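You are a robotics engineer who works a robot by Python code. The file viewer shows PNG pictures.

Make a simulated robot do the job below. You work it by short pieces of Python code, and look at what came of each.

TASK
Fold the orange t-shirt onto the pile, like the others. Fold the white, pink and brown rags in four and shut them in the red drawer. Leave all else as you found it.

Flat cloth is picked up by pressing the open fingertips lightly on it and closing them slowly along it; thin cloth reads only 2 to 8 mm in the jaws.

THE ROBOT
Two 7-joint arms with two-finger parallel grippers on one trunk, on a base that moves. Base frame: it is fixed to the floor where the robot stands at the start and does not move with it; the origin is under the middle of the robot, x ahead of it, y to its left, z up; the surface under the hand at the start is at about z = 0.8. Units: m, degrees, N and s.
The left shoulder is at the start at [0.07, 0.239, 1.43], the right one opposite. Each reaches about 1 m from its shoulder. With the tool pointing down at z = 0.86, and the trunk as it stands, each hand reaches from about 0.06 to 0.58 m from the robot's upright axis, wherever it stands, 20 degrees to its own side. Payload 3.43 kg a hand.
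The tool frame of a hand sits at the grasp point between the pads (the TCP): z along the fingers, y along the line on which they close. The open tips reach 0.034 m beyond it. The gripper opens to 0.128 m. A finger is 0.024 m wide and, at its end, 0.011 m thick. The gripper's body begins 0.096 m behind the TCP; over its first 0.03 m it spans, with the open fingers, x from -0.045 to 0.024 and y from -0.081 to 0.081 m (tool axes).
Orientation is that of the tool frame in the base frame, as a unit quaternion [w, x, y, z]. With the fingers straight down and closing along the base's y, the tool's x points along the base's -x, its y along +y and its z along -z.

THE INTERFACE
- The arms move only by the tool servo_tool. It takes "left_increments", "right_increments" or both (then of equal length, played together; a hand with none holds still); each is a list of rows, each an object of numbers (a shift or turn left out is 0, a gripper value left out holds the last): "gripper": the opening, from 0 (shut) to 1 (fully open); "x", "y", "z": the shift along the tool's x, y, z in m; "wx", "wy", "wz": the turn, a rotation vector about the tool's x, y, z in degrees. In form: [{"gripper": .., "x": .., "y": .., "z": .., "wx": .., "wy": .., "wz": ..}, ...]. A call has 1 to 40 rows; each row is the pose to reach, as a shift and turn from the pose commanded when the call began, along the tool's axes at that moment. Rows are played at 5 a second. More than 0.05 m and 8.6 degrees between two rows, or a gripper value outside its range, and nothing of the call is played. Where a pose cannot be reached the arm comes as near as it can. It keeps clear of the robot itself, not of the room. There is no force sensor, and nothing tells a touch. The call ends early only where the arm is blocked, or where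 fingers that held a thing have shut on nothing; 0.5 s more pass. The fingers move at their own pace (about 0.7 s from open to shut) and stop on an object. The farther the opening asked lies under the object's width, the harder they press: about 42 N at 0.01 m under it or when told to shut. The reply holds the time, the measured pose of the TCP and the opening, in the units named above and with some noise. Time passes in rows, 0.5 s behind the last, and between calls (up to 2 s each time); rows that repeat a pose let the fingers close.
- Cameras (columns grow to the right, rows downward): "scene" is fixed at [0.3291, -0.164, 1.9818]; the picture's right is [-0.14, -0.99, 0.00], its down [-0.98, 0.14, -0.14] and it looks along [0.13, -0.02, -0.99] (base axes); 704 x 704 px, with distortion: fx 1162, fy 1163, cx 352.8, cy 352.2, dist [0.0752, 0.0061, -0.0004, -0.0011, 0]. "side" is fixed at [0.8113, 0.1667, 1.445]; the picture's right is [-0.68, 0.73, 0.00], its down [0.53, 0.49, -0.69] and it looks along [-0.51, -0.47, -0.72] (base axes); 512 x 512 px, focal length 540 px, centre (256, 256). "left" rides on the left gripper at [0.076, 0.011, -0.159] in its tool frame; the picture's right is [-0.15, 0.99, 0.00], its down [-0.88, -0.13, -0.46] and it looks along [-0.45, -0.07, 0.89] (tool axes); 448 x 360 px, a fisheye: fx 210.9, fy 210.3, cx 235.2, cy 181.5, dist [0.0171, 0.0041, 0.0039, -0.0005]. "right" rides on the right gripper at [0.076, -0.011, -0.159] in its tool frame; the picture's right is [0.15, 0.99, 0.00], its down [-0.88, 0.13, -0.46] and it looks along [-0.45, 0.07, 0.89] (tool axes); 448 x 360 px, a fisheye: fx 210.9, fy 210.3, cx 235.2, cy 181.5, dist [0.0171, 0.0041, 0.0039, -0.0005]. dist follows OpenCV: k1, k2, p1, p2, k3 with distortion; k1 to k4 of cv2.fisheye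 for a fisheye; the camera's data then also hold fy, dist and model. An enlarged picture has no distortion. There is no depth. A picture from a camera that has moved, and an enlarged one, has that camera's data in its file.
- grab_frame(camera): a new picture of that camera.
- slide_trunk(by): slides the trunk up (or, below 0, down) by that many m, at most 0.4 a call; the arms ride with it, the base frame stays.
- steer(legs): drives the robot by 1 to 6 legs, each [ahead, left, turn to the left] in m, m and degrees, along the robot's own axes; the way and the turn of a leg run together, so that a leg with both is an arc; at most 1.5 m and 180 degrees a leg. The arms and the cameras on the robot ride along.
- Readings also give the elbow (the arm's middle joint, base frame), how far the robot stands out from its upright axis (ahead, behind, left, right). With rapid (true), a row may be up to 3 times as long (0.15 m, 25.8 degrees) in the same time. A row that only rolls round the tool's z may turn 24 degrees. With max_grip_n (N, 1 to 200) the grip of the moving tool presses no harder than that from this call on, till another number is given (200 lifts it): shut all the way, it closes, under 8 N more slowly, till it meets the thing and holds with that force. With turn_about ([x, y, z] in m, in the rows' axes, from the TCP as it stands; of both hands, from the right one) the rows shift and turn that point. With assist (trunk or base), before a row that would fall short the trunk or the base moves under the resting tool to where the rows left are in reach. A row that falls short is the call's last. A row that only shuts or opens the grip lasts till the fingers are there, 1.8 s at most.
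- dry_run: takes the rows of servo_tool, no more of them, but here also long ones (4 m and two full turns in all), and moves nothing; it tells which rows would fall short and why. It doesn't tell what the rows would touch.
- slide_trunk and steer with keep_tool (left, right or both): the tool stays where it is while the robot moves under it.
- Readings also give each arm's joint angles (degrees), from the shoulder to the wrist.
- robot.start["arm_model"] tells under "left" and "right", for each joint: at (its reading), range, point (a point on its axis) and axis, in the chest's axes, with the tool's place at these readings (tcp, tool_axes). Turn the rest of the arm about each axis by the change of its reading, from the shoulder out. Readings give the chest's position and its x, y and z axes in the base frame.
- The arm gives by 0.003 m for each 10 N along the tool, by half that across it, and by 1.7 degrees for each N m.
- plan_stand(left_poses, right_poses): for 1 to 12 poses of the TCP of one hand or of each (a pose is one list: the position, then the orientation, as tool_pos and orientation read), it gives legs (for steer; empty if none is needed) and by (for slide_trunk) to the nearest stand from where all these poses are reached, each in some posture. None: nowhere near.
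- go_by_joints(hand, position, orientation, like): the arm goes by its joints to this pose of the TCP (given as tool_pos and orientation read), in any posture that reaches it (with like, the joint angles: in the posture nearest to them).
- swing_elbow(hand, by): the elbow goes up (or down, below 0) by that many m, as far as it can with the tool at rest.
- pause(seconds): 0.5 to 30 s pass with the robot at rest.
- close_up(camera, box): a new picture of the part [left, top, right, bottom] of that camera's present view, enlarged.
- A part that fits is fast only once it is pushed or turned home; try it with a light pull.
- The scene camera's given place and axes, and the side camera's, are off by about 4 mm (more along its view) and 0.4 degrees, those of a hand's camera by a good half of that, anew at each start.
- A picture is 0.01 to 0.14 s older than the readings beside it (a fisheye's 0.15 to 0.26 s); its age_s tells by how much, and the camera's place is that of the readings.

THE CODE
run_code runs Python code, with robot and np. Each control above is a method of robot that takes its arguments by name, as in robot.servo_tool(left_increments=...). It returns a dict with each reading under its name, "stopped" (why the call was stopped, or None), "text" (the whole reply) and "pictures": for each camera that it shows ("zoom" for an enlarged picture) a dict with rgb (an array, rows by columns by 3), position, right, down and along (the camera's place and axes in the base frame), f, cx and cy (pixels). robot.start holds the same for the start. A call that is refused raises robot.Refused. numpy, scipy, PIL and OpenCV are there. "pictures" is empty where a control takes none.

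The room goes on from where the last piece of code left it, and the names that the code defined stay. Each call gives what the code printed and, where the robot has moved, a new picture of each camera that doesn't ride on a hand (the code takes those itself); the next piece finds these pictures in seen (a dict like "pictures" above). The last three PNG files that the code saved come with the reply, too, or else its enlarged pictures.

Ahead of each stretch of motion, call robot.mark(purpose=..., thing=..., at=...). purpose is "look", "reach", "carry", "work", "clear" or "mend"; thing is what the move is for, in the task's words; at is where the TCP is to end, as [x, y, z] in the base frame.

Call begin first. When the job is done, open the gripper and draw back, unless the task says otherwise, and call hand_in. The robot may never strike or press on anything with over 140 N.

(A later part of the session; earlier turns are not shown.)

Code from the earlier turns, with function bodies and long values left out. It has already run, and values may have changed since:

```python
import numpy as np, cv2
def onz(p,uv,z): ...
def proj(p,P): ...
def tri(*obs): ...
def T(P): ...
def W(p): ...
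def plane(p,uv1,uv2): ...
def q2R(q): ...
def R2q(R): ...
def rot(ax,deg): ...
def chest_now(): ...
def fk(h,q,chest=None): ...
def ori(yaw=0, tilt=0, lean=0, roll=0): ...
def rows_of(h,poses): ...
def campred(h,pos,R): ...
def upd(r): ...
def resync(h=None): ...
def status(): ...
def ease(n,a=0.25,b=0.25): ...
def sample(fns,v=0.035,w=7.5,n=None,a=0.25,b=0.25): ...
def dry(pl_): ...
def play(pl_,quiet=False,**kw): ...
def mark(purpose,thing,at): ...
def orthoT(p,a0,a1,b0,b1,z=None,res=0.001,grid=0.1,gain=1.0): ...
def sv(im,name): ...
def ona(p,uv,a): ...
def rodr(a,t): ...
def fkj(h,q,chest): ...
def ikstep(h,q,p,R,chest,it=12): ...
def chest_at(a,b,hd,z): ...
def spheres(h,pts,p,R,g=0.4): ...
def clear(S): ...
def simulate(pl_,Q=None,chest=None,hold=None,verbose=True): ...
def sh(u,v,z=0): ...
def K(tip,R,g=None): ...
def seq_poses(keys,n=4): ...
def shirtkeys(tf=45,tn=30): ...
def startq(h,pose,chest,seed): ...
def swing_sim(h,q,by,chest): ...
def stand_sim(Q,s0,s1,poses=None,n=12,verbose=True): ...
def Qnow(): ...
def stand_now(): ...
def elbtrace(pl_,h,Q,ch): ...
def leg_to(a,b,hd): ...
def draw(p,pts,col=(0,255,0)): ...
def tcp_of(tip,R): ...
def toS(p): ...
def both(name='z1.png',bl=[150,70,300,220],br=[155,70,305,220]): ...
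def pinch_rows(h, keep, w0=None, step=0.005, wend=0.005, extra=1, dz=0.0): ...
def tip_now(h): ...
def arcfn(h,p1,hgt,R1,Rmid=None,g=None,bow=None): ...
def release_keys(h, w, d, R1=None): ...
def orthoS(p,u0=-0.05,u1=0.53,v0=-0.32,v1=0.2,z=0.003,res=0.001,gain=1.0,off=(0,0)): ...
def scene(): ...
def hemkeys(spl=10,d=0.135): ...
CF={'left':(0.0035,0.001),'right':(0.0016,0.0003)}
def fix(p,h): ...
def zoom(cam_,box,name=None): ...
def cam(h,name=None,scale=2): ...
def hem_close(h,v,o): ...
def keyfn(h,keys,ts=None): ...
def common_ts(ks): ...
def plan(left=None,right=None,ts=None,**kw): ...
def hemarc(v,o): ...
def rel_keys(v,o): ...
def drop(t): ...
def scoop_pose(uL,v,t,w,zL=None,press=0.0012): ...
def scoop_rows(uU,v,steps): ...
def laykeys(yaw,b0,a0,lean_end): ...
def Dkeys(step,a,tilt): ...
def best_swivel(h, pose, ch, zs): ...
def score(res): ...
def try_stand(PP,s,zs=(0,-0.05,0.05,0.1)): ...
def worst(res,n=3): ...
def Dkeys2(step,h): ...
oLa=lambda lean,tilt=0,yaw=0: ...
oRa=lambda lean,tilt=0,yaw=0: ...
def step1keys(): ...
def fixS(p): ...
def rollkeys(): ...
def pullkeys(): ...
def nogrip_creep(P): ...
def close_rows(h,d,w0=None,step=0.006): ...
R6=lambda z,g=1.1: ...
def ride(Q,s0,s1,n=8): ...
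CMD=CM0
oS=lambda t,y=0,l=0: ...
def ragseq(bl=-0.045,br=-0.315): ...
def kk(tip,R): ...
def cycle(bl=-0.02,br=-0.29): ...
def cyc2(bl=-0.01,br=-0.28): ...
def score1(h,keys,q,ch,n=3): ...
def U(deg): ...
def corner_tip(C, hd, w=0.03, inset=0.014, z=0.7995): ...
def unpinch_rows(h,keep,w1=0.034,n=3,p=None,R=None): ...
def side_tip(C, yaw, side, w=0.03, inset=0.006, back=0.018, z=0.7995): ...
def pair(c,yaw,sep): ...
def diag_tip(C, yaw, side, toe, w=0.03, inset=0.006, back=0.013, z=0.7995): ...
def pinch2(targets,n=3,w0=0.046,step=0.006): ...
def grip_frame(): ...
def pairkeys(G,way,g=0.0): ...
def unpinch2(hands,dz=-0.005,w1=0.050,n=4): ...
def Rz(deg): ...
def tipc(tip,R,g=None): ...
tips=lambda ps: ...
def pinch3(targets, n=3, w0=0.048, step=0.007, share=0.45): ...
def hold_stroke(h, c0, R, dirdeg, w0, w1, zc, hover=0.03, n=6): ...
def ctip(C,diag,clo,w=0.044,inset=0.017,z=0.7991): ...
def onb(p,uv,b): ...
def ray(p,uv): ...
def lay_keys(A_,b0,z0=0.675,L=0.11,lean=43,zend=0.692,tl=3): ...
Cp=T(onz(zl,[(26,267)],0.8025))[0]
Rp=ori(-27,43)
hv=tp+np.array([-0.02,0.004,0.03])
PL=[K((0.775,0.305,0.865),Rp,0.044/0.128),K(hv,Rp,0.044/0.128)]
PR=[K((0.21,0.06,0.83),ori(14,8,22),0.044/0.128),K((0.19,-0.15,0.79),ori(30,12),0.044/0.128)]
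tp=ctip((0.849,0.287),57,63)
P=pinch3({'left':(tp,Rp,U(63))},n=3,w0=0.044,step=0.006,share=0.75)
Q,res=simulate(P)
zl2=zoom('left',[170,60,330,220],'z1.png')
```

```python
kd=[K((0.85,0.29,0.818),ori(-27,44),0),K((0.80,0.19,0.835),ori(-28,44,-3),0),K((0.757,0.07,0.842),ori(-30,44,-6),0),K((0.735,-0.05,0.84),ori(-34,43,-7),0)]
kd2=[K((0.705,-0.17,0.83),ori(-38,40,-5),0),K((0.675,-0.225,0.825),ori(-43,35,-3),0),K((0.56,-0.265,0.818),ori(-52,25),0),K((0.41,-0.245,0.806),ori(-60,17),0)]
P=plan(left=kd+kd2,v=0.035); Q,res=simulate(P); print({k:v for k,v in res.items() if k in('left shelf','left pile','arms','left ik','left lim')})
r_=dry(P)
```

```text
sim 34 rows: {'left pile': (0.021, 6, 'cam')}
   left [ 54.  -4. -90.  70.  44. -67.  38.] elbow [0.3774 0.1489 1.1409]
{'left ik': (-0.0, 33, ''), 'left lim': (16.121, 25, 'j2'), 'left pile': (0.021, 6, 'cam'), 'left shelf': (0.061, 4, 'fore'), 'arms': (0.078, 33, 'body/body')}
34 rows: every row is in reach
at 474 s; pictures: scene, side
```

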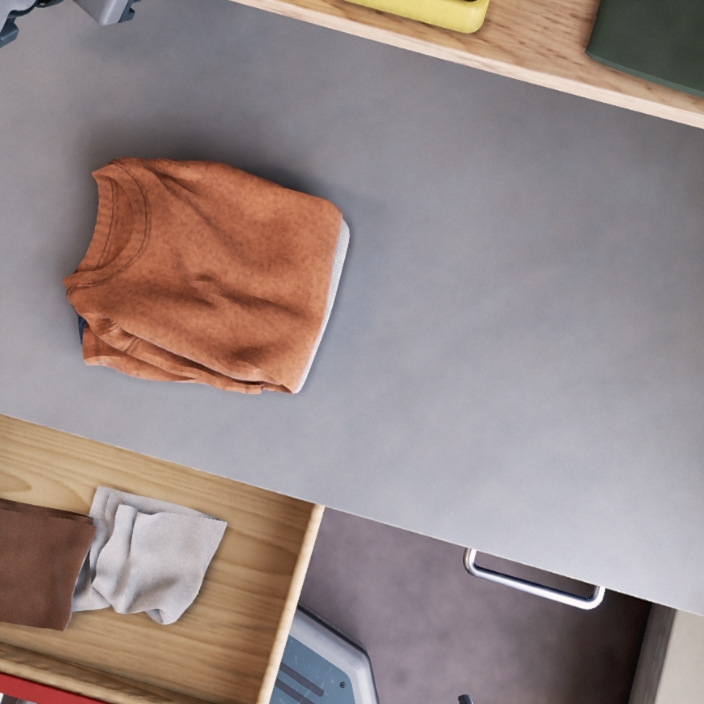

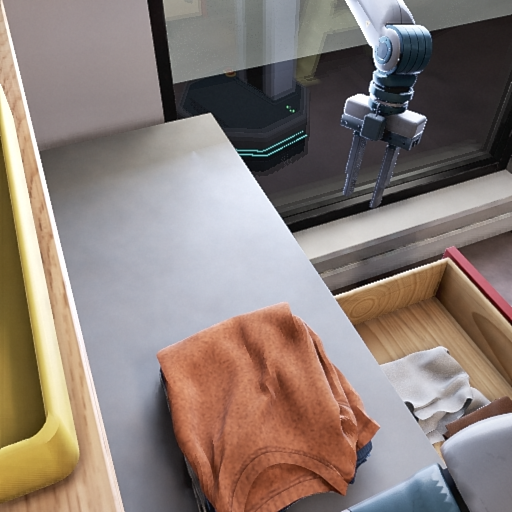

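```python
kd=[K((0.85,0.29,0.82),ori(-27,42),0),K((0.80,0.19,0.842),ori(-28,40,-3),0),K((0.757,0.07,0.848),ori(-30,41,-6),0),K((0.735,-0.05,0.842),ori(-34,42,-7),0),K((0.708,-0.16,0.83),ori(-38,40,-5),0)]
P=plan(left=kd,v=0.033); Q,res=simulate(P); print({k:v for k,v in res.items() if k in('left shelf','left pile','arms','left ik','left lim')})
if res['left ik'][0]>-0.002 and res['left shelf'][0]>0.03:
    mark('carry','pink rag',tcp_of((0.41,-0.245,0.806),ori(-60,17)))
    r=play(P); pl2=cam('left','l.png')
```

```text
sim 20 rows: {'left pile': (0.036, 14, 'cam'), 'left shelf': (0.046, 5, 'fore')}
   left [ 57.   8. -83.  52.  39. -36.  42.] elbow [0.4227 0.231  1.1611]
{'left ik': (-0.0, 19, ''), 'left lim': (26.971, 0, 'j4'), 'left pile': (0.036, 14, 'cam'), 'left shelf': (0.046, 5, 'fore'), 'arms': (0.332, 19, 'fore/motor')}
t 478.6 stopped None robot [-0.069   0.0982] -17.6 chest z 1.394
  left tcp [ 0.698  -0.1494  0.8644] cmd [ 0.6992 -0.1495  0.863 ] rerr 0.2 w 0.0019 elb [0.4227 0.2329 1.162 ] [56.6, 8.8, -82.2, 53.8, 38.6, -36.2, 42.6]
  right tcp [ 0.1922 -0.1493  0.8246] cmd [ 0.1932 -0.1482  0.8255] rerr 0.4 w 0.044 elb [ 0.1146 -0.479   1.197 ] [57.7, 40.8, -122.1, 127.8, 22.7, -63.9, 62.5]
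at 479 s; pictures: scene, side, l.png
```

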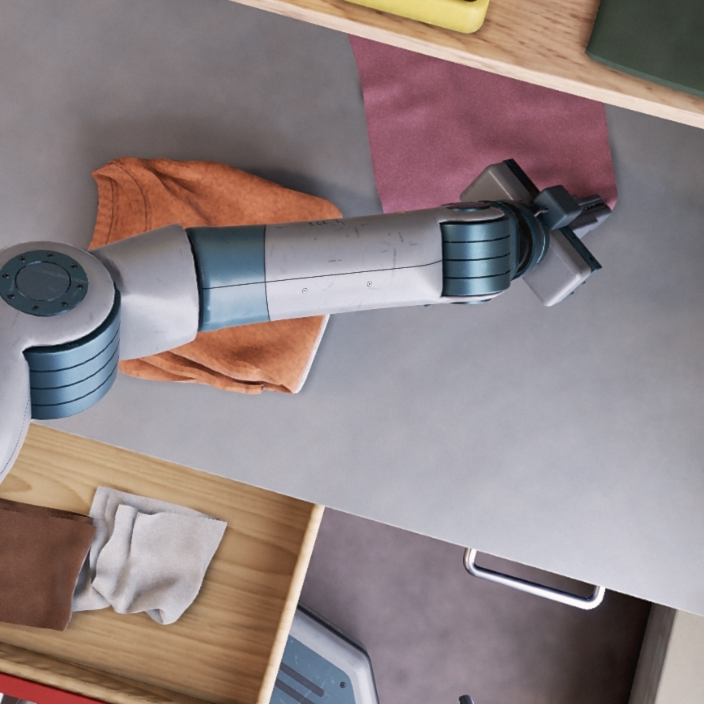

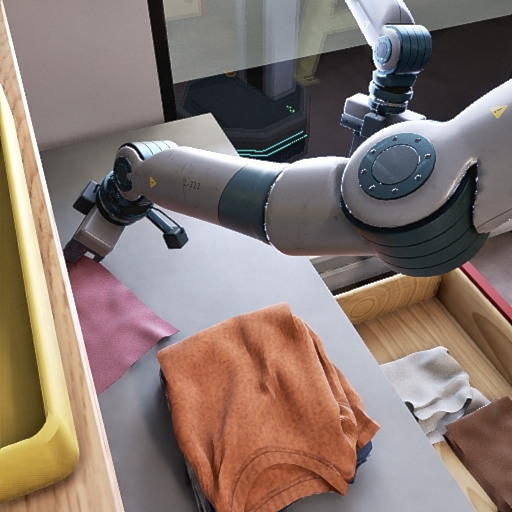

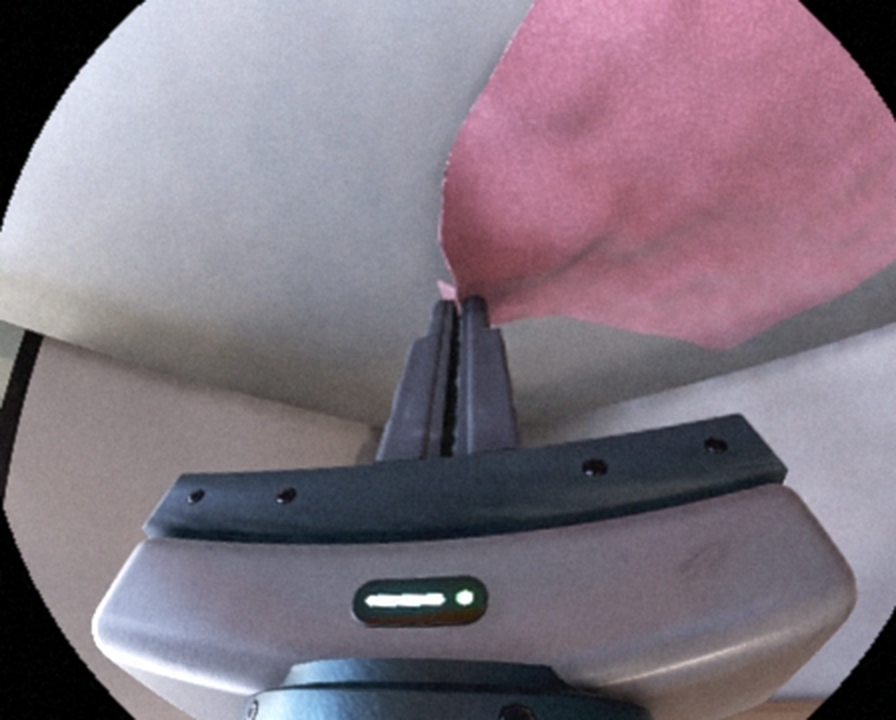

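```python
sd=seen['side']
try: sdf=fixS(sd)
except Exception as e: sdf=sd; print(e)
print('C4',T(onz(sdf,[(178,332)],0.803))[0]); print('C2',T(onz(pl2,[(365,175)],0.803))[0]); print(tip_now('left'))
a=orthoT(pl2,0.5,1.05,-0.3,0.3,z=0.803,res=0.001,grid=0.1); b=orthoT(seen['scene'],0.5,1.05,-0.3,0.3,z=0.803,res=0.001,grid=0.1)
sv(np.hstack([a,b]),'o.png')
```

```text
C4 [0.5895 0.0145 0.803 ]
C2 [ 0.9545 -0.0775  0.803 ]
[ 0.708 -0.16   0.83 ]
at 479 s; pictures: o.png
```

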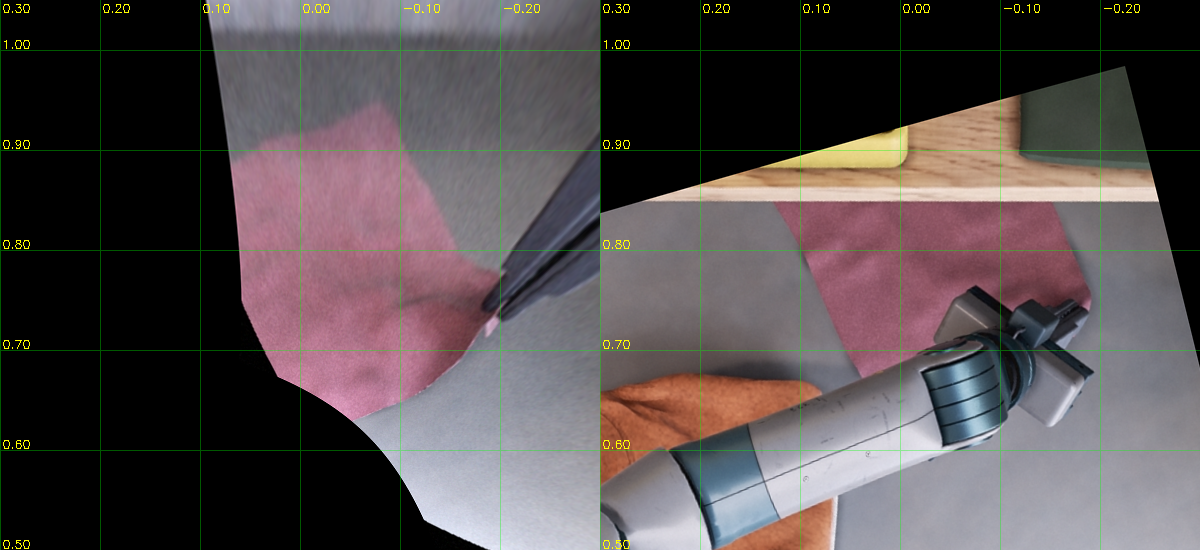

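```python
for end,Re in [((0.435,-0.30,0.806),ori(-46,28,-8)),((0.435,-0.30,0.806),ori(-50,30,0)),((0.435,-0.285,0.806),ori(-50,30,0)),((0.435,-0.30,0.806),ori(-52,36,0))]:
    kd=[K((0.64,-0.205,0.826),ori(-42,38,-4),0),K((0.54,-0.258,0.817),ori(-47,34,-2),0),K(end,Re,0)]
    P=plan(left=kd,v=0.033); Q,res=simulate(P); print({k:v for k,v in res.items() if k in('left pile','arms','left ik','left lim')})
```

```text
sim 12 rows: {}
   left [ 50.  -6. -87.  66.  33. -56.  54.] elbow [0.3583 0.1411 1.1233]
{'left ik': (-0.0, 11, ''), 'left lim': (17.39, 11, 'j2'), 'left pile': (0.089, 0, 'cam'), 'arms': (0.092, 11, 'cam/body')}
sim 12 rows: {}
   left [ 51.  -7. -90.  66.  28. -60.  53.] elbow [0.3543 0.1287 1.1271]
{'left ik': (-0.0, 11, ''), 'left lim': (15.633, 11, 'j2'), 'left pile': (0.089, 0, 'cam'), 'arms': (0.082, 11, 'cam/body')}
sim 12 rows: {}
   left [ 50.  -5. -90.  70.  27. -61.  54.] elbow [0.3607 0.1445 1.1237]
{'left ik': (-0.0, 11, ''), 'left lim': (17.929, 11, 'j2'), 'left pile': (0.089, 0, 'cam'), 'arms': (0.084, 11, 'wrist/body')}
sim 12 rows: {}
   left [ 49.  -5. -91.  70.  20. -56.  56.] elbow [0.3537 0.1503 1.1131]
{'left ik': (-0.0, 11, ''), 'left lim': (18.403, 11, 'j2'), 'left pile': (0.089, 0, 'cam'), 'arms': (0.069, 11, 'wrist/body')}
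at 479 s; pictures: none, as the robot has not moved
```

```python
Re=ori(-47,28,0)
kd=[K((0.64,-0.205,0.826),ori(-42,38,-4),0),K((0.54,-0.258,0.817),ori(-45,33,-2),0),K((0.44,-0.295,0.8045),Re,0)]
P=plan(left=kd,v=0.033,b=0.35); Q,res=simulate(P)
mark('carry','pink rag',tcp_of((0.44,-0.295,0.8045),Re))
r=play(P); pl2=cam('left','l.png'); s=scene(); sv(orthoT(s,0.33,0.80,-0.42,0.1,z=0.803,res=0.0007,grid=0.05),'o.png')
```

```text
sim 12 rows: {'left lim': (14.855, 11, 'j2')}
   left [ 51.  -8. -90.  64.  29. -61.  54.] elbow [0.3533 0.1231 1.1299]
t 481.4 stopped None robot [-0.0689  0.0982] -17.6 chest z 1.3937
  left tcp [ 0.4343 -0.2903  0.8405] cmd [ 0.4357 -0.2904  0.8397] rerr 0.2 w 0.0019 elb [0.3504 0.1228 1.128 ] [50.5, -8.1, -88.7, 65.2, 28.2, -62.2, 54.3]
  right tcp [ 0.1922 -0.1495  0.8246] cmd [ 0.1932 -0.1482  0.8255] rerr 0.4 w 0.044 elb [ 0.1155 -0.4786  1.197 ] [57.8, 40.7, -122.1, 127.8, 22.8, -64.0, 62.5]
at 481 s; pictures: scene, side, l.png, o.png
```

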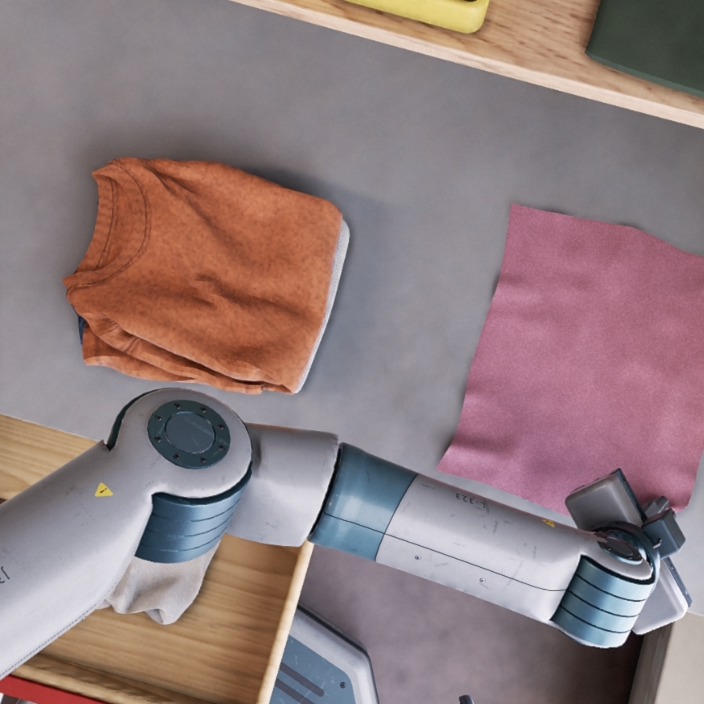

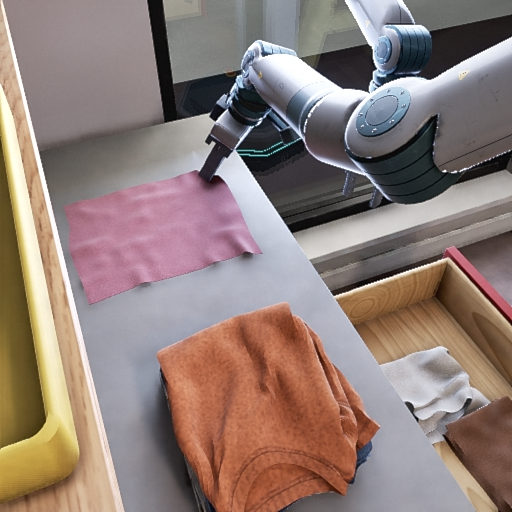

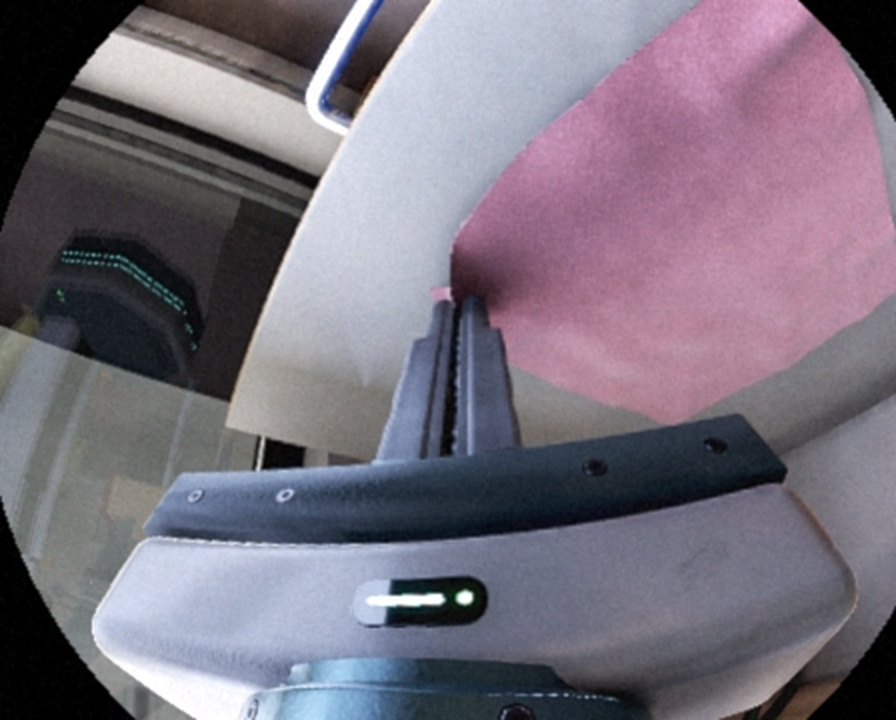

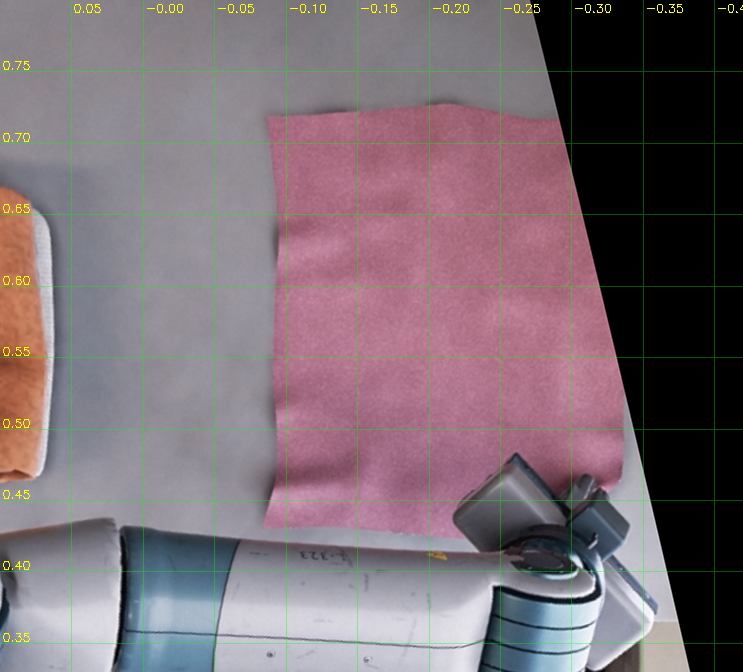

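```python
sdf=fixS(seen['side'])
print('C2',T(onz(sdf,[(65,207)],0.803))[0],T(onz(pl2,[(340,212)],0.803))[0],'C3',T(onz(sdf,[(90,304)],0.803))[0],'C4',T(onz(sdf,[(262,253)],0.803))[0])
for da in (0,-0.025,-0.05):
  for yr,tr in [(45,25),(35,25),(28,28),(35,35)]:
    C3=np.array([0.718+da,-0.087]); C2=np.array([0.712+da,-0.335])
    tl_=ctip(C3,-135,-135); tr_=ctip(C2,135,90+yr)
    RL=ori(-45,28); RR=ori(yr,tr)
    P=plan(left=[K((0.5,-0.2,0.87),RL),K(tl_+[0,0,0.04],RL),K(tl_,RL)],right=[K((0.3,-0.3,0.88),RR),K(tr_+[0,0,0.04],RR),K(tr_,RR)],v=0.05)
    Q,res=simulate(P,verbose=False); print(da,yr,tr,'ik',res['left ik'][0],res['right ik'][0],'j4',Q['left'][3].round(),Q['right'][3].round(),'wall',res['right wall'],'shelf',res['left shelf'][0],res['right shelf'][0],'pile',res['left pile'][0])
```

```text
C2 [ 0.6963 -0.3292  0.803 ] [ 0.6998 -0.3209  0.803 ] C3 [ 0.6974 -0.0871  0.803 ] C4 [ 0.4141 -0.0852  0.803 ]
0 45 25 ik -0.0 -0.031 j4 49.0 12.0 wall (0.074, 13, 'fore') shelf 0.057 0.059 pile 0.061
0 35 25 ik -0.0 -0.029 j4 49.0 5.0 wall (0.087, 14, 'fore') shelf 0.057 0.062 pile 0.061
0 28 28 ik -0.0 -0.01 j4 49.0 6.0 wall (0.092, 14, 'fore') shelf 0.057 0.079 pile 0.061
0 35 35 ik -0.0 -0.007 j4 49.0 13.0 wall (0.07, 14, 'fore') shelf 0.057 0.103 pile 0.061
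-0.025 45 25 ik -0.0 -0.01 j4 57.0 12.0 wall (0.074, 13, 'fore') shelf 0.078 0.076 pile 0.061
-0.025 35 25 ik -0.0 -0.0 j4 57.0 20.0 wall (0.087, 13, 'fore') shelf 0.078 0.084 pile 0.061
-0.025 28 28 ik -0.0 -0.0 j4 57.0 33.0 wall (0.092, 14, 'fore') shelf 0.078 0.1 pile 0.061
-0.025 35 35 ik -0.0 -0.0 j4 57.0 32.0 wall (0.07, 14, 'fore') shelf 0.078 0.124 pile 0.061
-0.05 45 25 ik -0.0 -0.0 j4 63.0 30.0 wall (0.075, 13, 'fore') shelf 0.101 0.098 pile 0.061
-0.05 35 25 ik -0.0 -0.0 j4 63.0 39.0 wall (0.087, 13, 'fore') shelf 0.101 0.106 pile 0.061
-0.05 28 28 ik -0.0 -0.0 j4 63.0 46.0 wall (0.093, 14, 'fore') shelf 0.101 0.123 pile 0.061
-0.05 35 35 ik -0.0 -0.0 j4 63.0 44.0 wall (0.07, 14, 'fore') shelf 0.101 0.14 pile 0.061
at 481 s; pictures: none, as the robot has not moved
```

```python
print(CF.keys())
sf=fixS(s)
print('scene raw',T(onz(s,[(511,204),(439,469)],0.803))); print('scene fixed',T(onz(sf,[(511,204),(439,469)],0.803)))
print('side raw',T(onz(seen['side'],[(65,207),(90,304),(262,253)],0.803)))
```

```text
dict_keys(['left', 'right'])
scene raw [[ 0.7175 -0.0869  0.803 ]
 [ 0.4325 -0.0873  0.803 ]]
scene fixed [[ 0.7095 -0.0849  0.803 ]
 [ 0.4245 -0.0853  0.803 ]]
side raw [[ 0.7043 -0.3312  0.803 ]
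 [ 0.7054 -0.0891  0.803 ]
 [ 0.4221 -0.0872  0.803 ]]
at 481 s; pictures: none, as the robot has not moved
```

```python
P=plan(left=[K((0.41,-0.297,0.8025),Re,0)],n=3,a=0.3,b=0.4)
sav=[CMD['left'][0].copy(),CMD['left'][1].copy()]
CMD['left']=[P['left'][-1][0].copy(),P['left'][-1][1].copy()]
P2=unpinch2({'left':U(43)},dz=-0.0022,w1=0.044,n=4)
CMD['left']=sav
P['left']+=P2['left']
Q,res=simulate(P); print(res['arms'])
r=play(P); pl2=cam('left','l.png'); s=fixS(scene()); sv(orthoT(s,0.33,0.80,-0.42,0.1,z=0.803,res=0.0007,grid=0.05),'o.png')
```

```text
sim 9 rows: {'left lim': (12.172, 8, 'j2'), 'arms': (0.036, 8, 'cam/body')}
   left [ 48. -11. -90.  66.  26. -64.  57.] elbow [0.3312 0.1084 1.1185]
(0.036, 8, 'cam/body')
t 483.4 stopped None robot [-0.0689  0.0982] -17.6 chest z 1.3942
  left tcp [ 0.3889 -0.3062  0.8368] cmd [ 0.3907 -0.3064  0.8355] rerr 0.3 w 0.044 elb [0.3314 0.1066 1.12  ] [48.5, -11.0, -90.4, 66.1, 25.2, -64.7, 58.3]
  right tcp [ 0.1921 -0.1495  0.8247] cmd [ 0.1932 -0.1482  0.8255] rerr 0.4 w 0.044 elb [ 0.1155 -0.4786  1.197 ] [57.8, 40.6, -122.1, 127.7, 22.8, -63.9, 62.5]
at 483 s; pictures: scene, side, l.png, o.png
```

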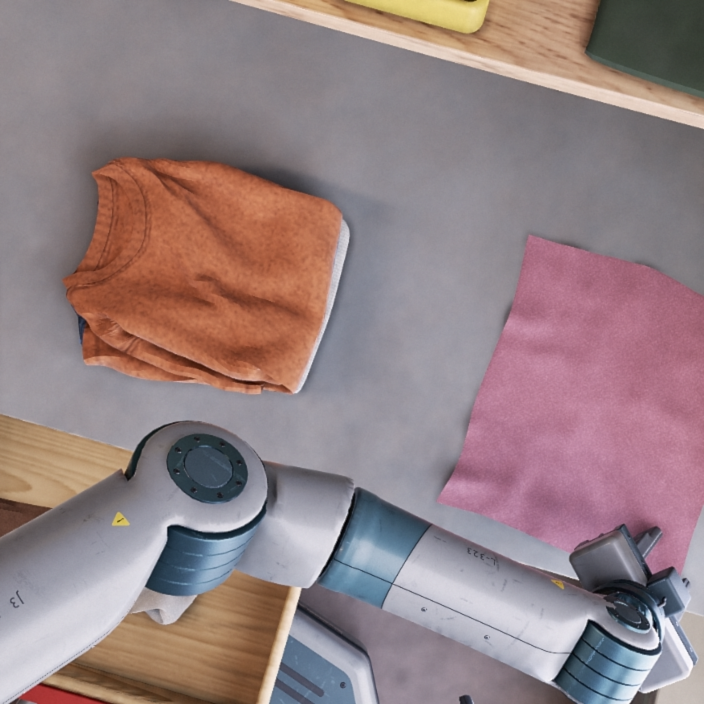

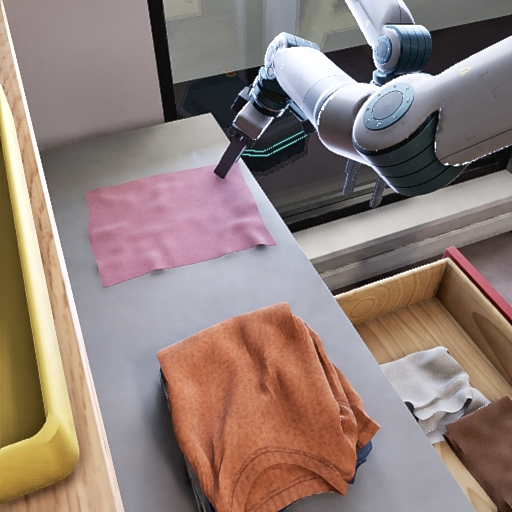

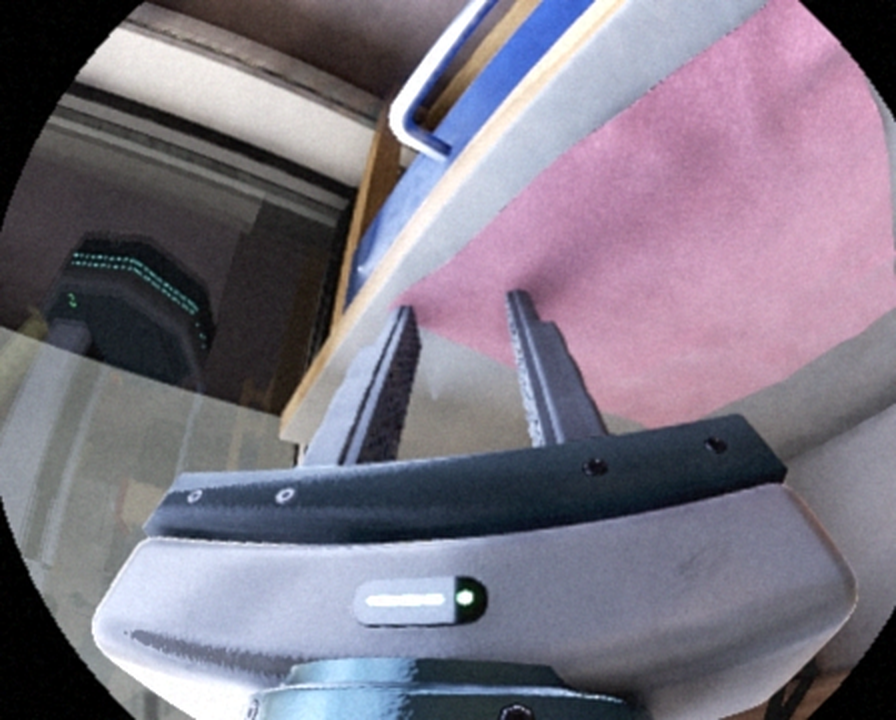

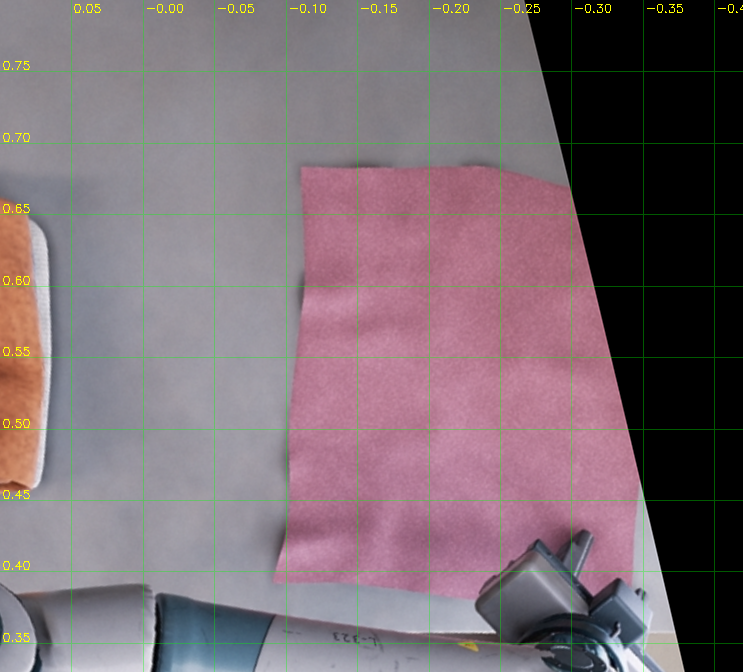

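```python
cs=T(onz(seen['side'],[(86.5,192),(103,287),(276,245)],0.803)); print(cs)
C3=np.array([0.682,-0.111]); C2=cs[0,:2]+np.array([0.003,0.001]); print(C2)
RL=ori(-48,27); RR=ori(38,28)
tl_=ctip(C3,-137,-138); tr_=ctip(C2,130,128); print(tl_,tr_,np.linalg.norm(tl_-tr_))
g44=0.044/0.128
t0=tip_now('left')
KL=[K(t0+[0.003,0.003,0.022],Re,g44),K((0.50,-0.215,0.855),RL,g44),K((0.60,-0.155,0.85),RL,g44),K(tl_+[-0.008,0.004,0.03],RL,g44)]
KR=[K((0.19,-0.155,0.795),ori(30,12),g44),K((0.24,-0.26,0.85),ori(32,18),g44),K((0.45,-0.33,0.87),ori(36,25),g44),K(tr_+[-0.008,-0.004,0.03],RR,g44)]
P=plan(left=keyfn('left',KL,[0.12,0.35,0.6,1.0]),right=keyfn('right',KR,[0.12,0.38,0.7,1.0]),v=0.045,a=0.2,b=0.3)
Q,res=simulate(P); print({k:v for k,v in res.items() if k in('left pile','arms','right wall','right glass','right table')})
P['left']+=[(W(tcp_of(tl_,RL)),RL,g44)]; P['right']+=[(W(tcp_of(tr_,RR)),RR,g44)]
Q,res=simulate(P); r_=dry(P)
```

```text
[[ 0.6606 -0.3588  0.803 ]
 [ 0.6802 -0.1153  0.803 ]
 [ 0.393  -0.0953  0.803 ]]
[ 0.6636 -0.3578]
[ 0.6532 -0.1373  0.7991] [ 0.6392 -0.3275  0.7991] 0.19066982644097594
sim 22 rows: {'left lim': (12.224, 0, 'j2'), 'right lim': (7.495, 14, 'j3'), 'right glass': (-0.011, 8, 'up'), 'arms': (0.036, 0, 'cam/body')}
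   left [ 58.  11. -83.  62.  49. -51.  28.] elbow [0.4325 0.2485 1.173 ]
   right [  71.   23. -110.   44.  123.  -37.  -51.] elbow [ 0.2456 -0.3942  1.2486]
{'left pile': (0.096, 21, 'cam'), 'right table': (0.136, 21, 'body'), 'right wall': (0.061, 17, 'fore'), 'right glass': (-0.011, 8, 'up'), 'arms': (0.036, 0, 'cam/body')}
sim 23 rows: {'left lim': (12.224, 0, 'j2'), 'right lim': (7.495, 14, 'j3'), 'right glass': (-0.011, 8, 'up'), 'arms': (0.036, 0, 'cam/body')}
   left [ 57.   8. -84.  54.  51. -47.  24.] elbow [0.4219 0.2276 1.1629]
   right [  66.   18. -106.   32.  126.  -40.  -59.] elbow [ 0.2555 -0.3575  1.2169]
23 rows: every row is in reach
at 483 s; pictures: scene, side
```

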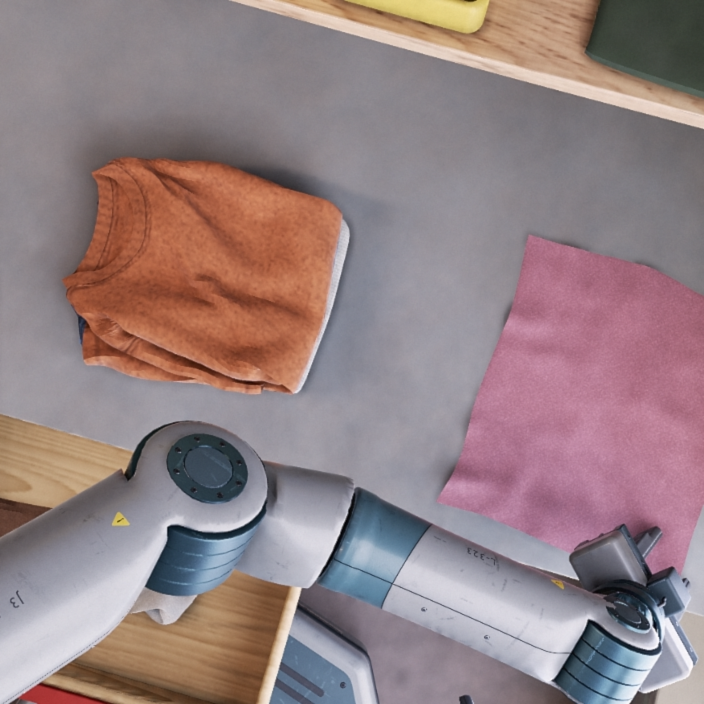

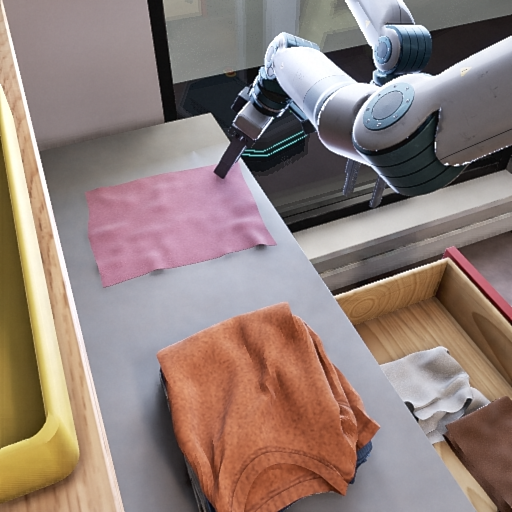

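```python
best=None
for k1,k2,ts in [(((0.245,-0.165,0.825),ori(22,16)),((0.41,-0.245,0.85),ori(24,22)),[0.2,0.48,0.72,1.0]),(((0.25,-0.17,0.825),ori(16,14)),((0.42,-0.26,0.845),ori(18,20)),[0.2,0.48,0.72,1.0]),(((0.26,-0.18,0.825),ori(12,10)),((0.43,-0.27,0.84),ori(14,16)),[0.2,0.48,0.72,1.0])]:
    KR=[K((0.193,-0.15,0.793),ori(28,12),g44),K(k1[0],k1[1],g44),K(k2[0],k2[1],g44),K(tr_+[-0.008,-0.004,0.03],RR,g44)]
    P=plan(left=keyfn('left',KL,[0.1,0.28,0.5,1.0]),right=keyfn('right',KR,ts),v=0.045,a=0.2,b=0.3)
    Q,res=simulate(P); print({k:v for k,v in res.items() if k in('arms','right wall','right glass','right table')})
```

```text
sim 28 rows: {'left lim': (12.204, 0, 'j2'), 'right lim': (14.971, 10, 'j4'), 'right glass': (0.034, 16, 'up'), 'arms': (0.036, 0, 'cam/body')}
   left [ 58.  11. -83.  62.  49. -51.  28.] elbow [0.4325 0.2485 1.1729]
   right [  69.   23. -105.   44.  117.  -39.  -50.] elbow [ 0.2408 -0.3955  1.2404]
{'right table': (0.136, 27, 'body'), 'right wall': (0.069, 27, 'wrist'), 'right glass': (0.034, 16, 'up'), 'arms': (0.036, 0, 'cam/body')}
sim 28 rows: {'left lim': (12.204, 0, 'j2'), 'right glass': (0.037, 16, 'up'), 'arms': (0.036, 0, 'cam/body')}
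   left [ 58.  11. -83.  62.  49. -51.  28.] elbow [0.4325 0.2485 1.1729]
   right [  68.   24. -102.   44.  114.  -40.  -49.] elbow [ 0.2381 -0.3958  1.2357]
{'right table': (0.136, 27, 'body'), 'right wall': (0.069, 27, 'wrist'), 'right glass': (0.037, 16, 'up'), 'arms': (0.036, 0, 'cam/body')}
sim 28 rows: {'left lim': (12.204, 0, 'j2'), 'right glass': (0.045, 15, 'up'), 'arms': (0.036, 0, 'cam/body')}
   left [ 58.  11. -83.  62.  49. -51.  28.] elbow [0.4325 0.2485 1.1729]
   right [ 67.  24. -98.  44. 110. -41. -48.] elbow [ 0.2346 -0.3961  1.2293]
{'right table': (0.136, 27, 'body'), 'right wall': (0.069, 27, 'wrist'), 'right glass': (0.045, 15, 'up'), 'arms': (0.036, 0, 'cam/body')}
at 483 s; pictures: none, as the robot has not moved
```

```python
KR=[K((0.195,-0.15,0.793),ori(28,12),g44),K((0.255,-0.172,0.828),ori(20,14),g44),K((0.42,-0.255,0.846),ori(22,20),g44),K(tr_+[-0.008,-0.004,0.03],RR,g44)]
P=plan(left=keyfn('left',KL,[0.11,0.3,0.54,1.0]),right=keyfn('right',KR,[0.18,0.42,0.68,1.0]),v=0.047,a=0.2,b=0.25)
Q,res=simulate(P); print({k:v for k,v in res.items() if k in('arms','right wall','right glass','right table')})
if res['arms'][0]>0.03 and res['right glass'][0]>0.02:
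    mark('reach','pink rag',tcp_of(tl_,RL))
    r=play(P)
    za,zb=both('z1.png')
    sv(np.hstack([orthoT(za,0.60,0.72,-0.20,-0.07,z=0.8025,res=0.0003,grid=0.02,gain=1.1),orthoT(zb,0.60,0.72,-0.40,-0.27,z=0.8025,res=0.0003,grid=0.02,gain=1.1)]),'o.png')
```

```text
sim 25 rows: {'left lim': (12.21, 0, 'j2'), 'right glass': (0.038, 13, 'up'), 'arms': (0.036, 0, 'cam/body')}
   left [ 58.  11. -83.  62.  49. -51.  28.] elbow [0.4325 0.2485 1.173 ]
   right [  68.   24. -103.   44.  115.  -39.  -49.] elbow [ 0.2388 -0.3958  1.2369]
{'right table': (0.136, 24, 'body'), 'right wall': (0.069, 24, 'wrist'), 'right glass': (0.038, 13, 'up'), 'arms': (0.036, 0, 'cam/body')}
t 489.7 stopped None robot [-0.0689  0.0982] -17.6 chest z 1.3934
  left tcp [ 0.6402 -0.1294  0.8658] cmd [ 0.6414 -0.1291  0.8644] rerr 0.3 w 0.044 elb [0.4347 0.2503 1.175 ] [58.6, 11.6, -84.2, 64.0, 48.3, -51.8, 30.1]
  right tcp [ 0.6255 -0.3359  0.8654] cmd [ 0.6262 -0.3353  0.8643] rerr 0.2 w 0.044 elb [ 0.2347 -0.4022  1.238 ] [68.1, 24.7, -101.1, 46.3, 111.6, -39.1, -46.5]
at 490 s; pictures: scene, side, z1.png, o.png
```

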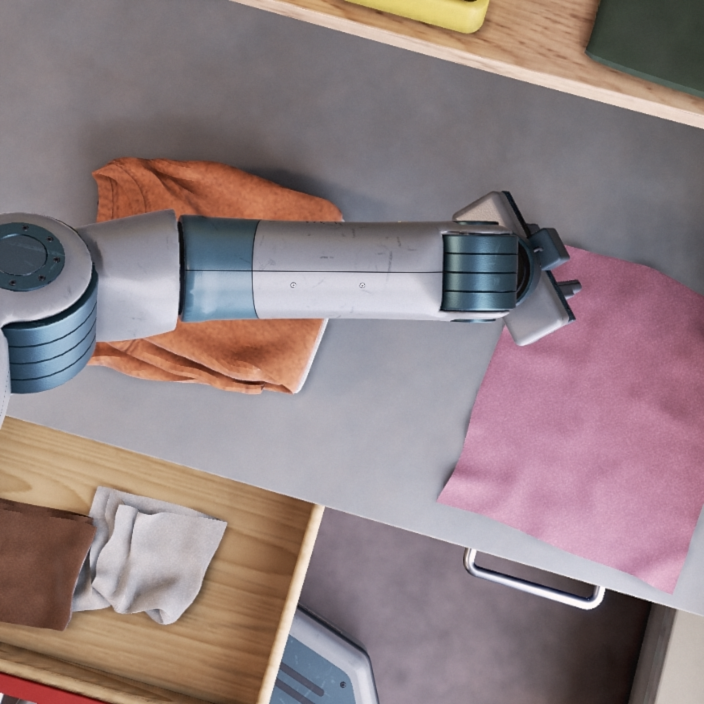

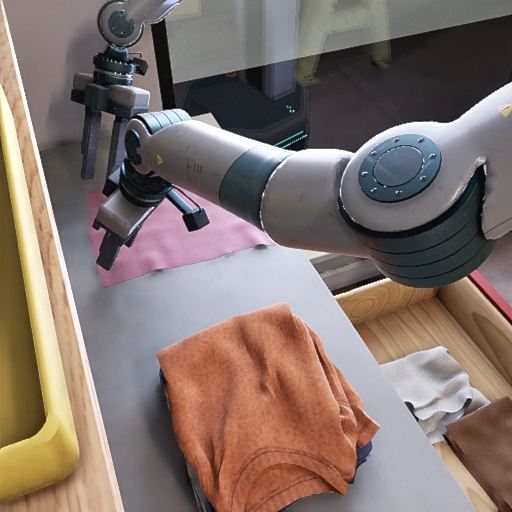

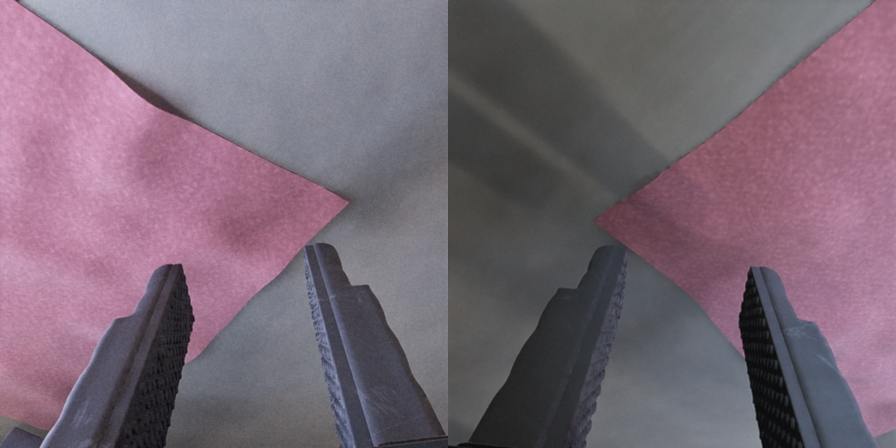

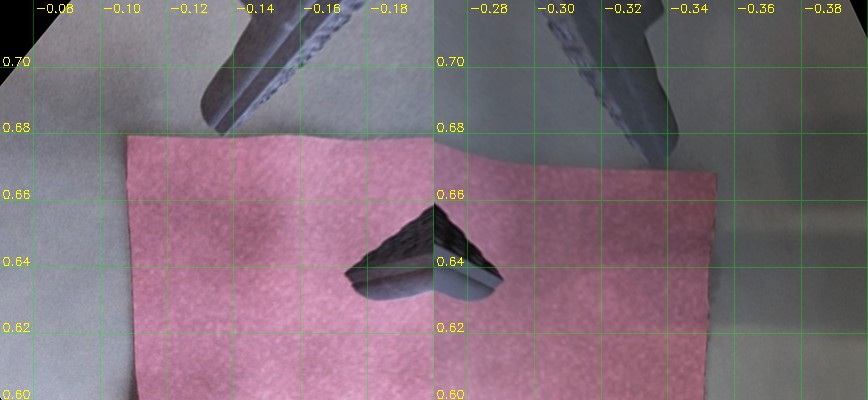

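```python
tl_=ctip((0.679,-0.108),-137,-138); tr_=ctip((0.668,-0.355),131,128)
P=pinch3({'left':(tl_,RL,U(-138)),'right':(tr_,RR,U(128))},n=3,w0=0.044,step=0.006,share=0.75)
Q,res=simulate(P)
r=play(P); za,zb=both('z1.png')
G=grip_frame(); print(G['y'],G['sep'],G['c'])
```

```text
sim 11 rows: {}
   left [ 57.   8. -85.  58.  49. -48.  28.] elbow [0.4242 0.2305 1.1603]
   right [  65.   21. -100.   40.  113.  -39.  -50.] elbow [ 0.2447 -0.3747  1.2136]
t 492.0 stopped None robot [-0.0689  0.0982] -17.6 chest z 1.3934
  left tcp [ 0.634  -0.1405  0.8368] cmd [ 0.635  -0.1404  0.8356] rerr 0.1 w 0.0019 elb [0.4217 0.2303 1.16  ] [56.6, 8.4, -84.0, 58.2, 47.8, -49.0, 28.3]
  right tcp [ 0.6291 -0.3176  0.8373] cmd [ 0.6289 -0.3166  0.8355] rerr 0.7 w 0.0019 elb [ 0.2415 -0.3783  1.214 ] [64.9, 21.2, -98.8, 41.3, 111.1, -38.3, -48.6]
-1.6883389218824476 0.16818832106857787 [ 0.6363 -0.2287  0.8003]
at 492 s; pictures: scene, side, z1.png
```

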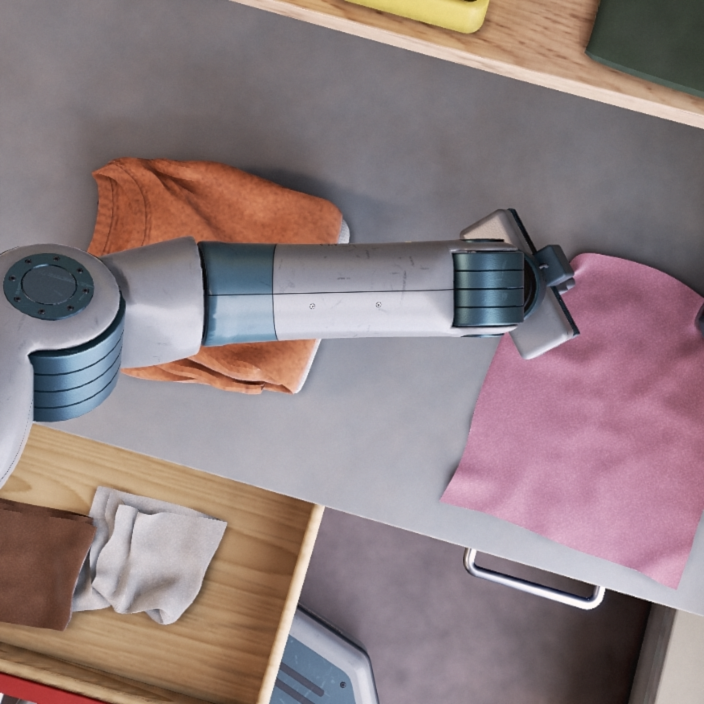

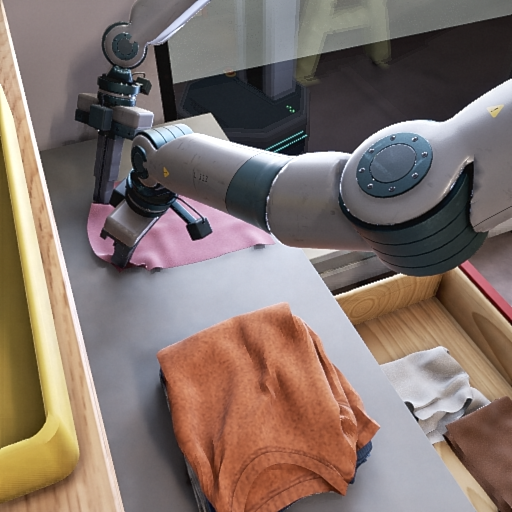

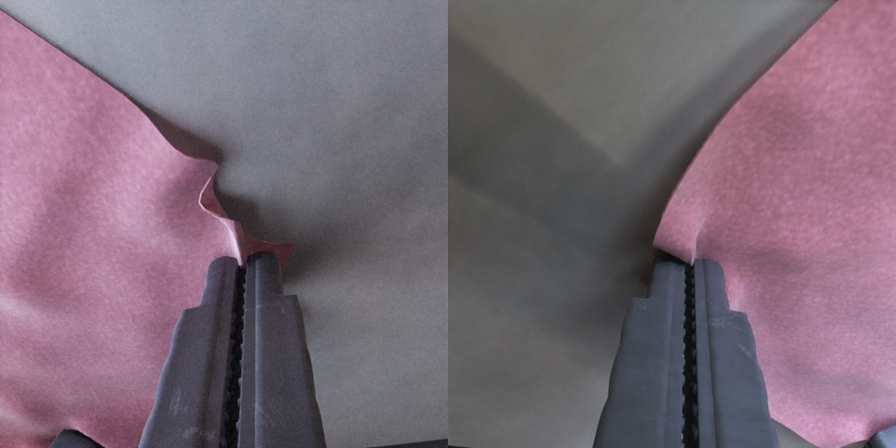

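```python
sp=0.171
way1=[((0.638,-0.226,0.865),-1,7,0.17),((0.643,-0.22,0.98),0,21,sp),((0.655,-0.213,1.088),0,32,sp)]
way2=[((0.672,-0.212,1.062),0,32,sp),((0.62,-0.21,1.025),0,30,sp),((0.53,-0.205,0.955),0,23,sp),((0.42,-0.2,0.872),0,12,sp)]
way3=[((0.47,-0.2,0.862),0,10,sp),((0.53,-0.2,0.835),0,5,sp),((0.56,-0.2,0.8035),0,0,sp)]
ks=pairkeys(G,way1+way2+way3); P=plan(**ks,v=0.04); Q,res=simulate(P)
print({k:v for k,v in res.items() if k in('arms','right wall','right glass','left shelf','right shelf','left pile')}); r_=dry(P)
```

```text
sim 32 rows: {'right glass': (0.001, 21, 'up')}
   left [ 54.  16. -87.  79.  37. -57.  46.] elbow [0.4204 0.2904 1.1439]
   right [  69.   31. -111.   67.  101.  -28.  -28.] elbow [ 0.2054 -0.4402  1.2488]
{'left pile': (0.066, 31, 'cam'), 'left shelf': (0.062, 12, 'body'), 'right shelf': (0.071, 12, 'body'), 'right wall': (0.069, 6, 'fore'), 'right glass': (0.001, 21, 'up'), 'arms': (0.085, 0, 'body/body')}
32 rows: every row is in reach
at 492 s; pictures: scene, side
```

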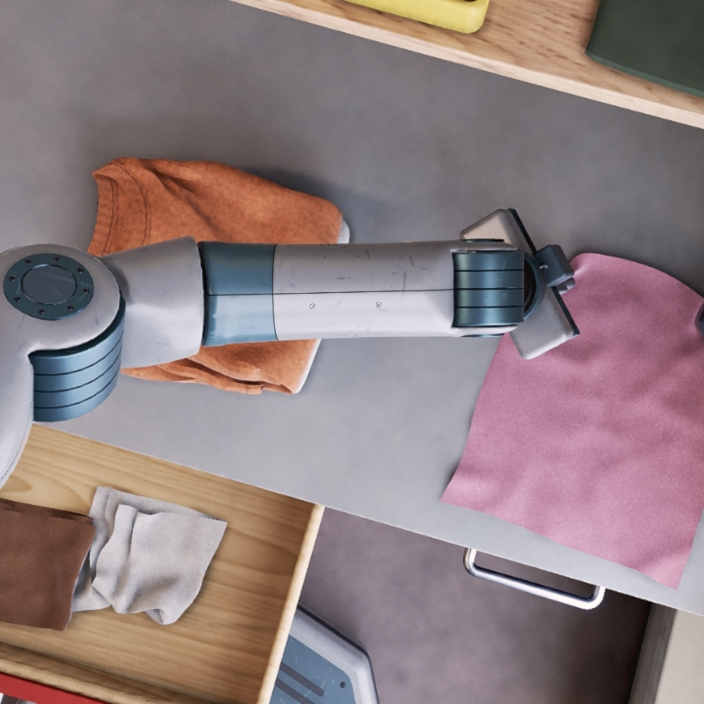

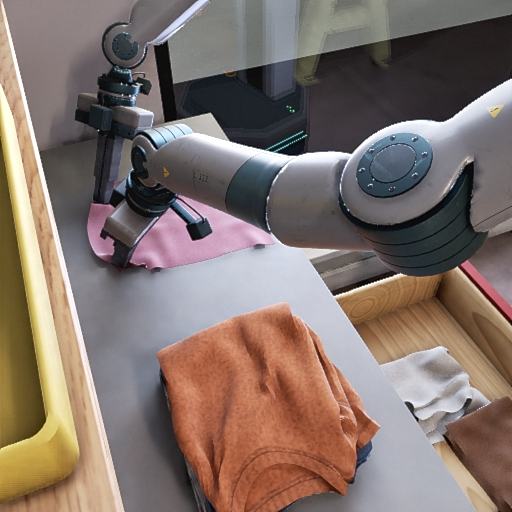

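```python
way1=[((0.638,-0.224,0.865),-1,7,0.17),((0.643,-0.205,0.98),0,21,sp),((0.66,-0.185,1.085),0,32,sp)]
way2=[((0.674,-0.183,1.06),0,32,sp),((0.62,-0.182,1.025),0,30,sp),((0.53,-0.18,0.955),0,23,sp),((0.42,-0.18,0.872),0,12,sp)]
way3=[((0.47,-0.18,0.862),0,10,sp),((0.53,-0.18,0.835),0,5,sp),((0.56,-0.18,0.8035),0,0,sp)]
ks=pairkeys(G,way1+way2+way3); P=plan(**ks,v=0.04); Q,res=simulate(P)
print({k:v for k,v in res.items() if k in('arms','right wall','right glass','left shelf','right shelf','left pile')})
P=plan(**pairkeys(G,way1),v=0.032,a=0.25,b=0.35)
mark('work','pink rag',T(P['right'][-1][0]))
r=play(P); pl2=cam('left','l.png'); p=cam('right','r.png')
```

```text
sim 32 rows: {'right glass': (0.006, 22, 'up')}
   left [ 53.  19. -87.  82.  37. -56.  46.] elbow [0.4218 0.3104 1.145 ]
   right [  71.   30. -114.   69.   98.  -26.  -23.] elbow [ 0.2141 -0.4342  1.2538]
{'left pile': (0.054, 31, 'cam'), 'left shelf': (0.059, 12, 'body'), 'right shelf': (0.068, 12, 'body'), 'right wall': (0.074, 5, 'fore'), 'right glass': (0.006, 22, 'up'), 'arms': (0.085, 0, 'body/body')}
t 495.0 stopped None robot [-0.069   0.0982] -17.6 chest z 1.3934
  left tcp [ 0.637  -0.096   1.1144] cmd [ 0.638  -0.0954  1.1129] rerr 0.2 w 0.0019 elb [0.4749 0.322  1.252 ] [69.2, 22.5, -84.2, 104.7, 18.2, -78.9, 50.4]
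  right tcp [ 0.636  -0.2762  1.1132] cmd [ 0.6373 -0.2745  1.1123] rerr 0.1 w 0.0019 elb [ 0.1633 -0.5021  1.341 ] [82.1, 42.5, -100.4, 93.2, 51.8, -22.0, 12.8]
at 496 s; pictures: scene, side, l.png, r.png
```

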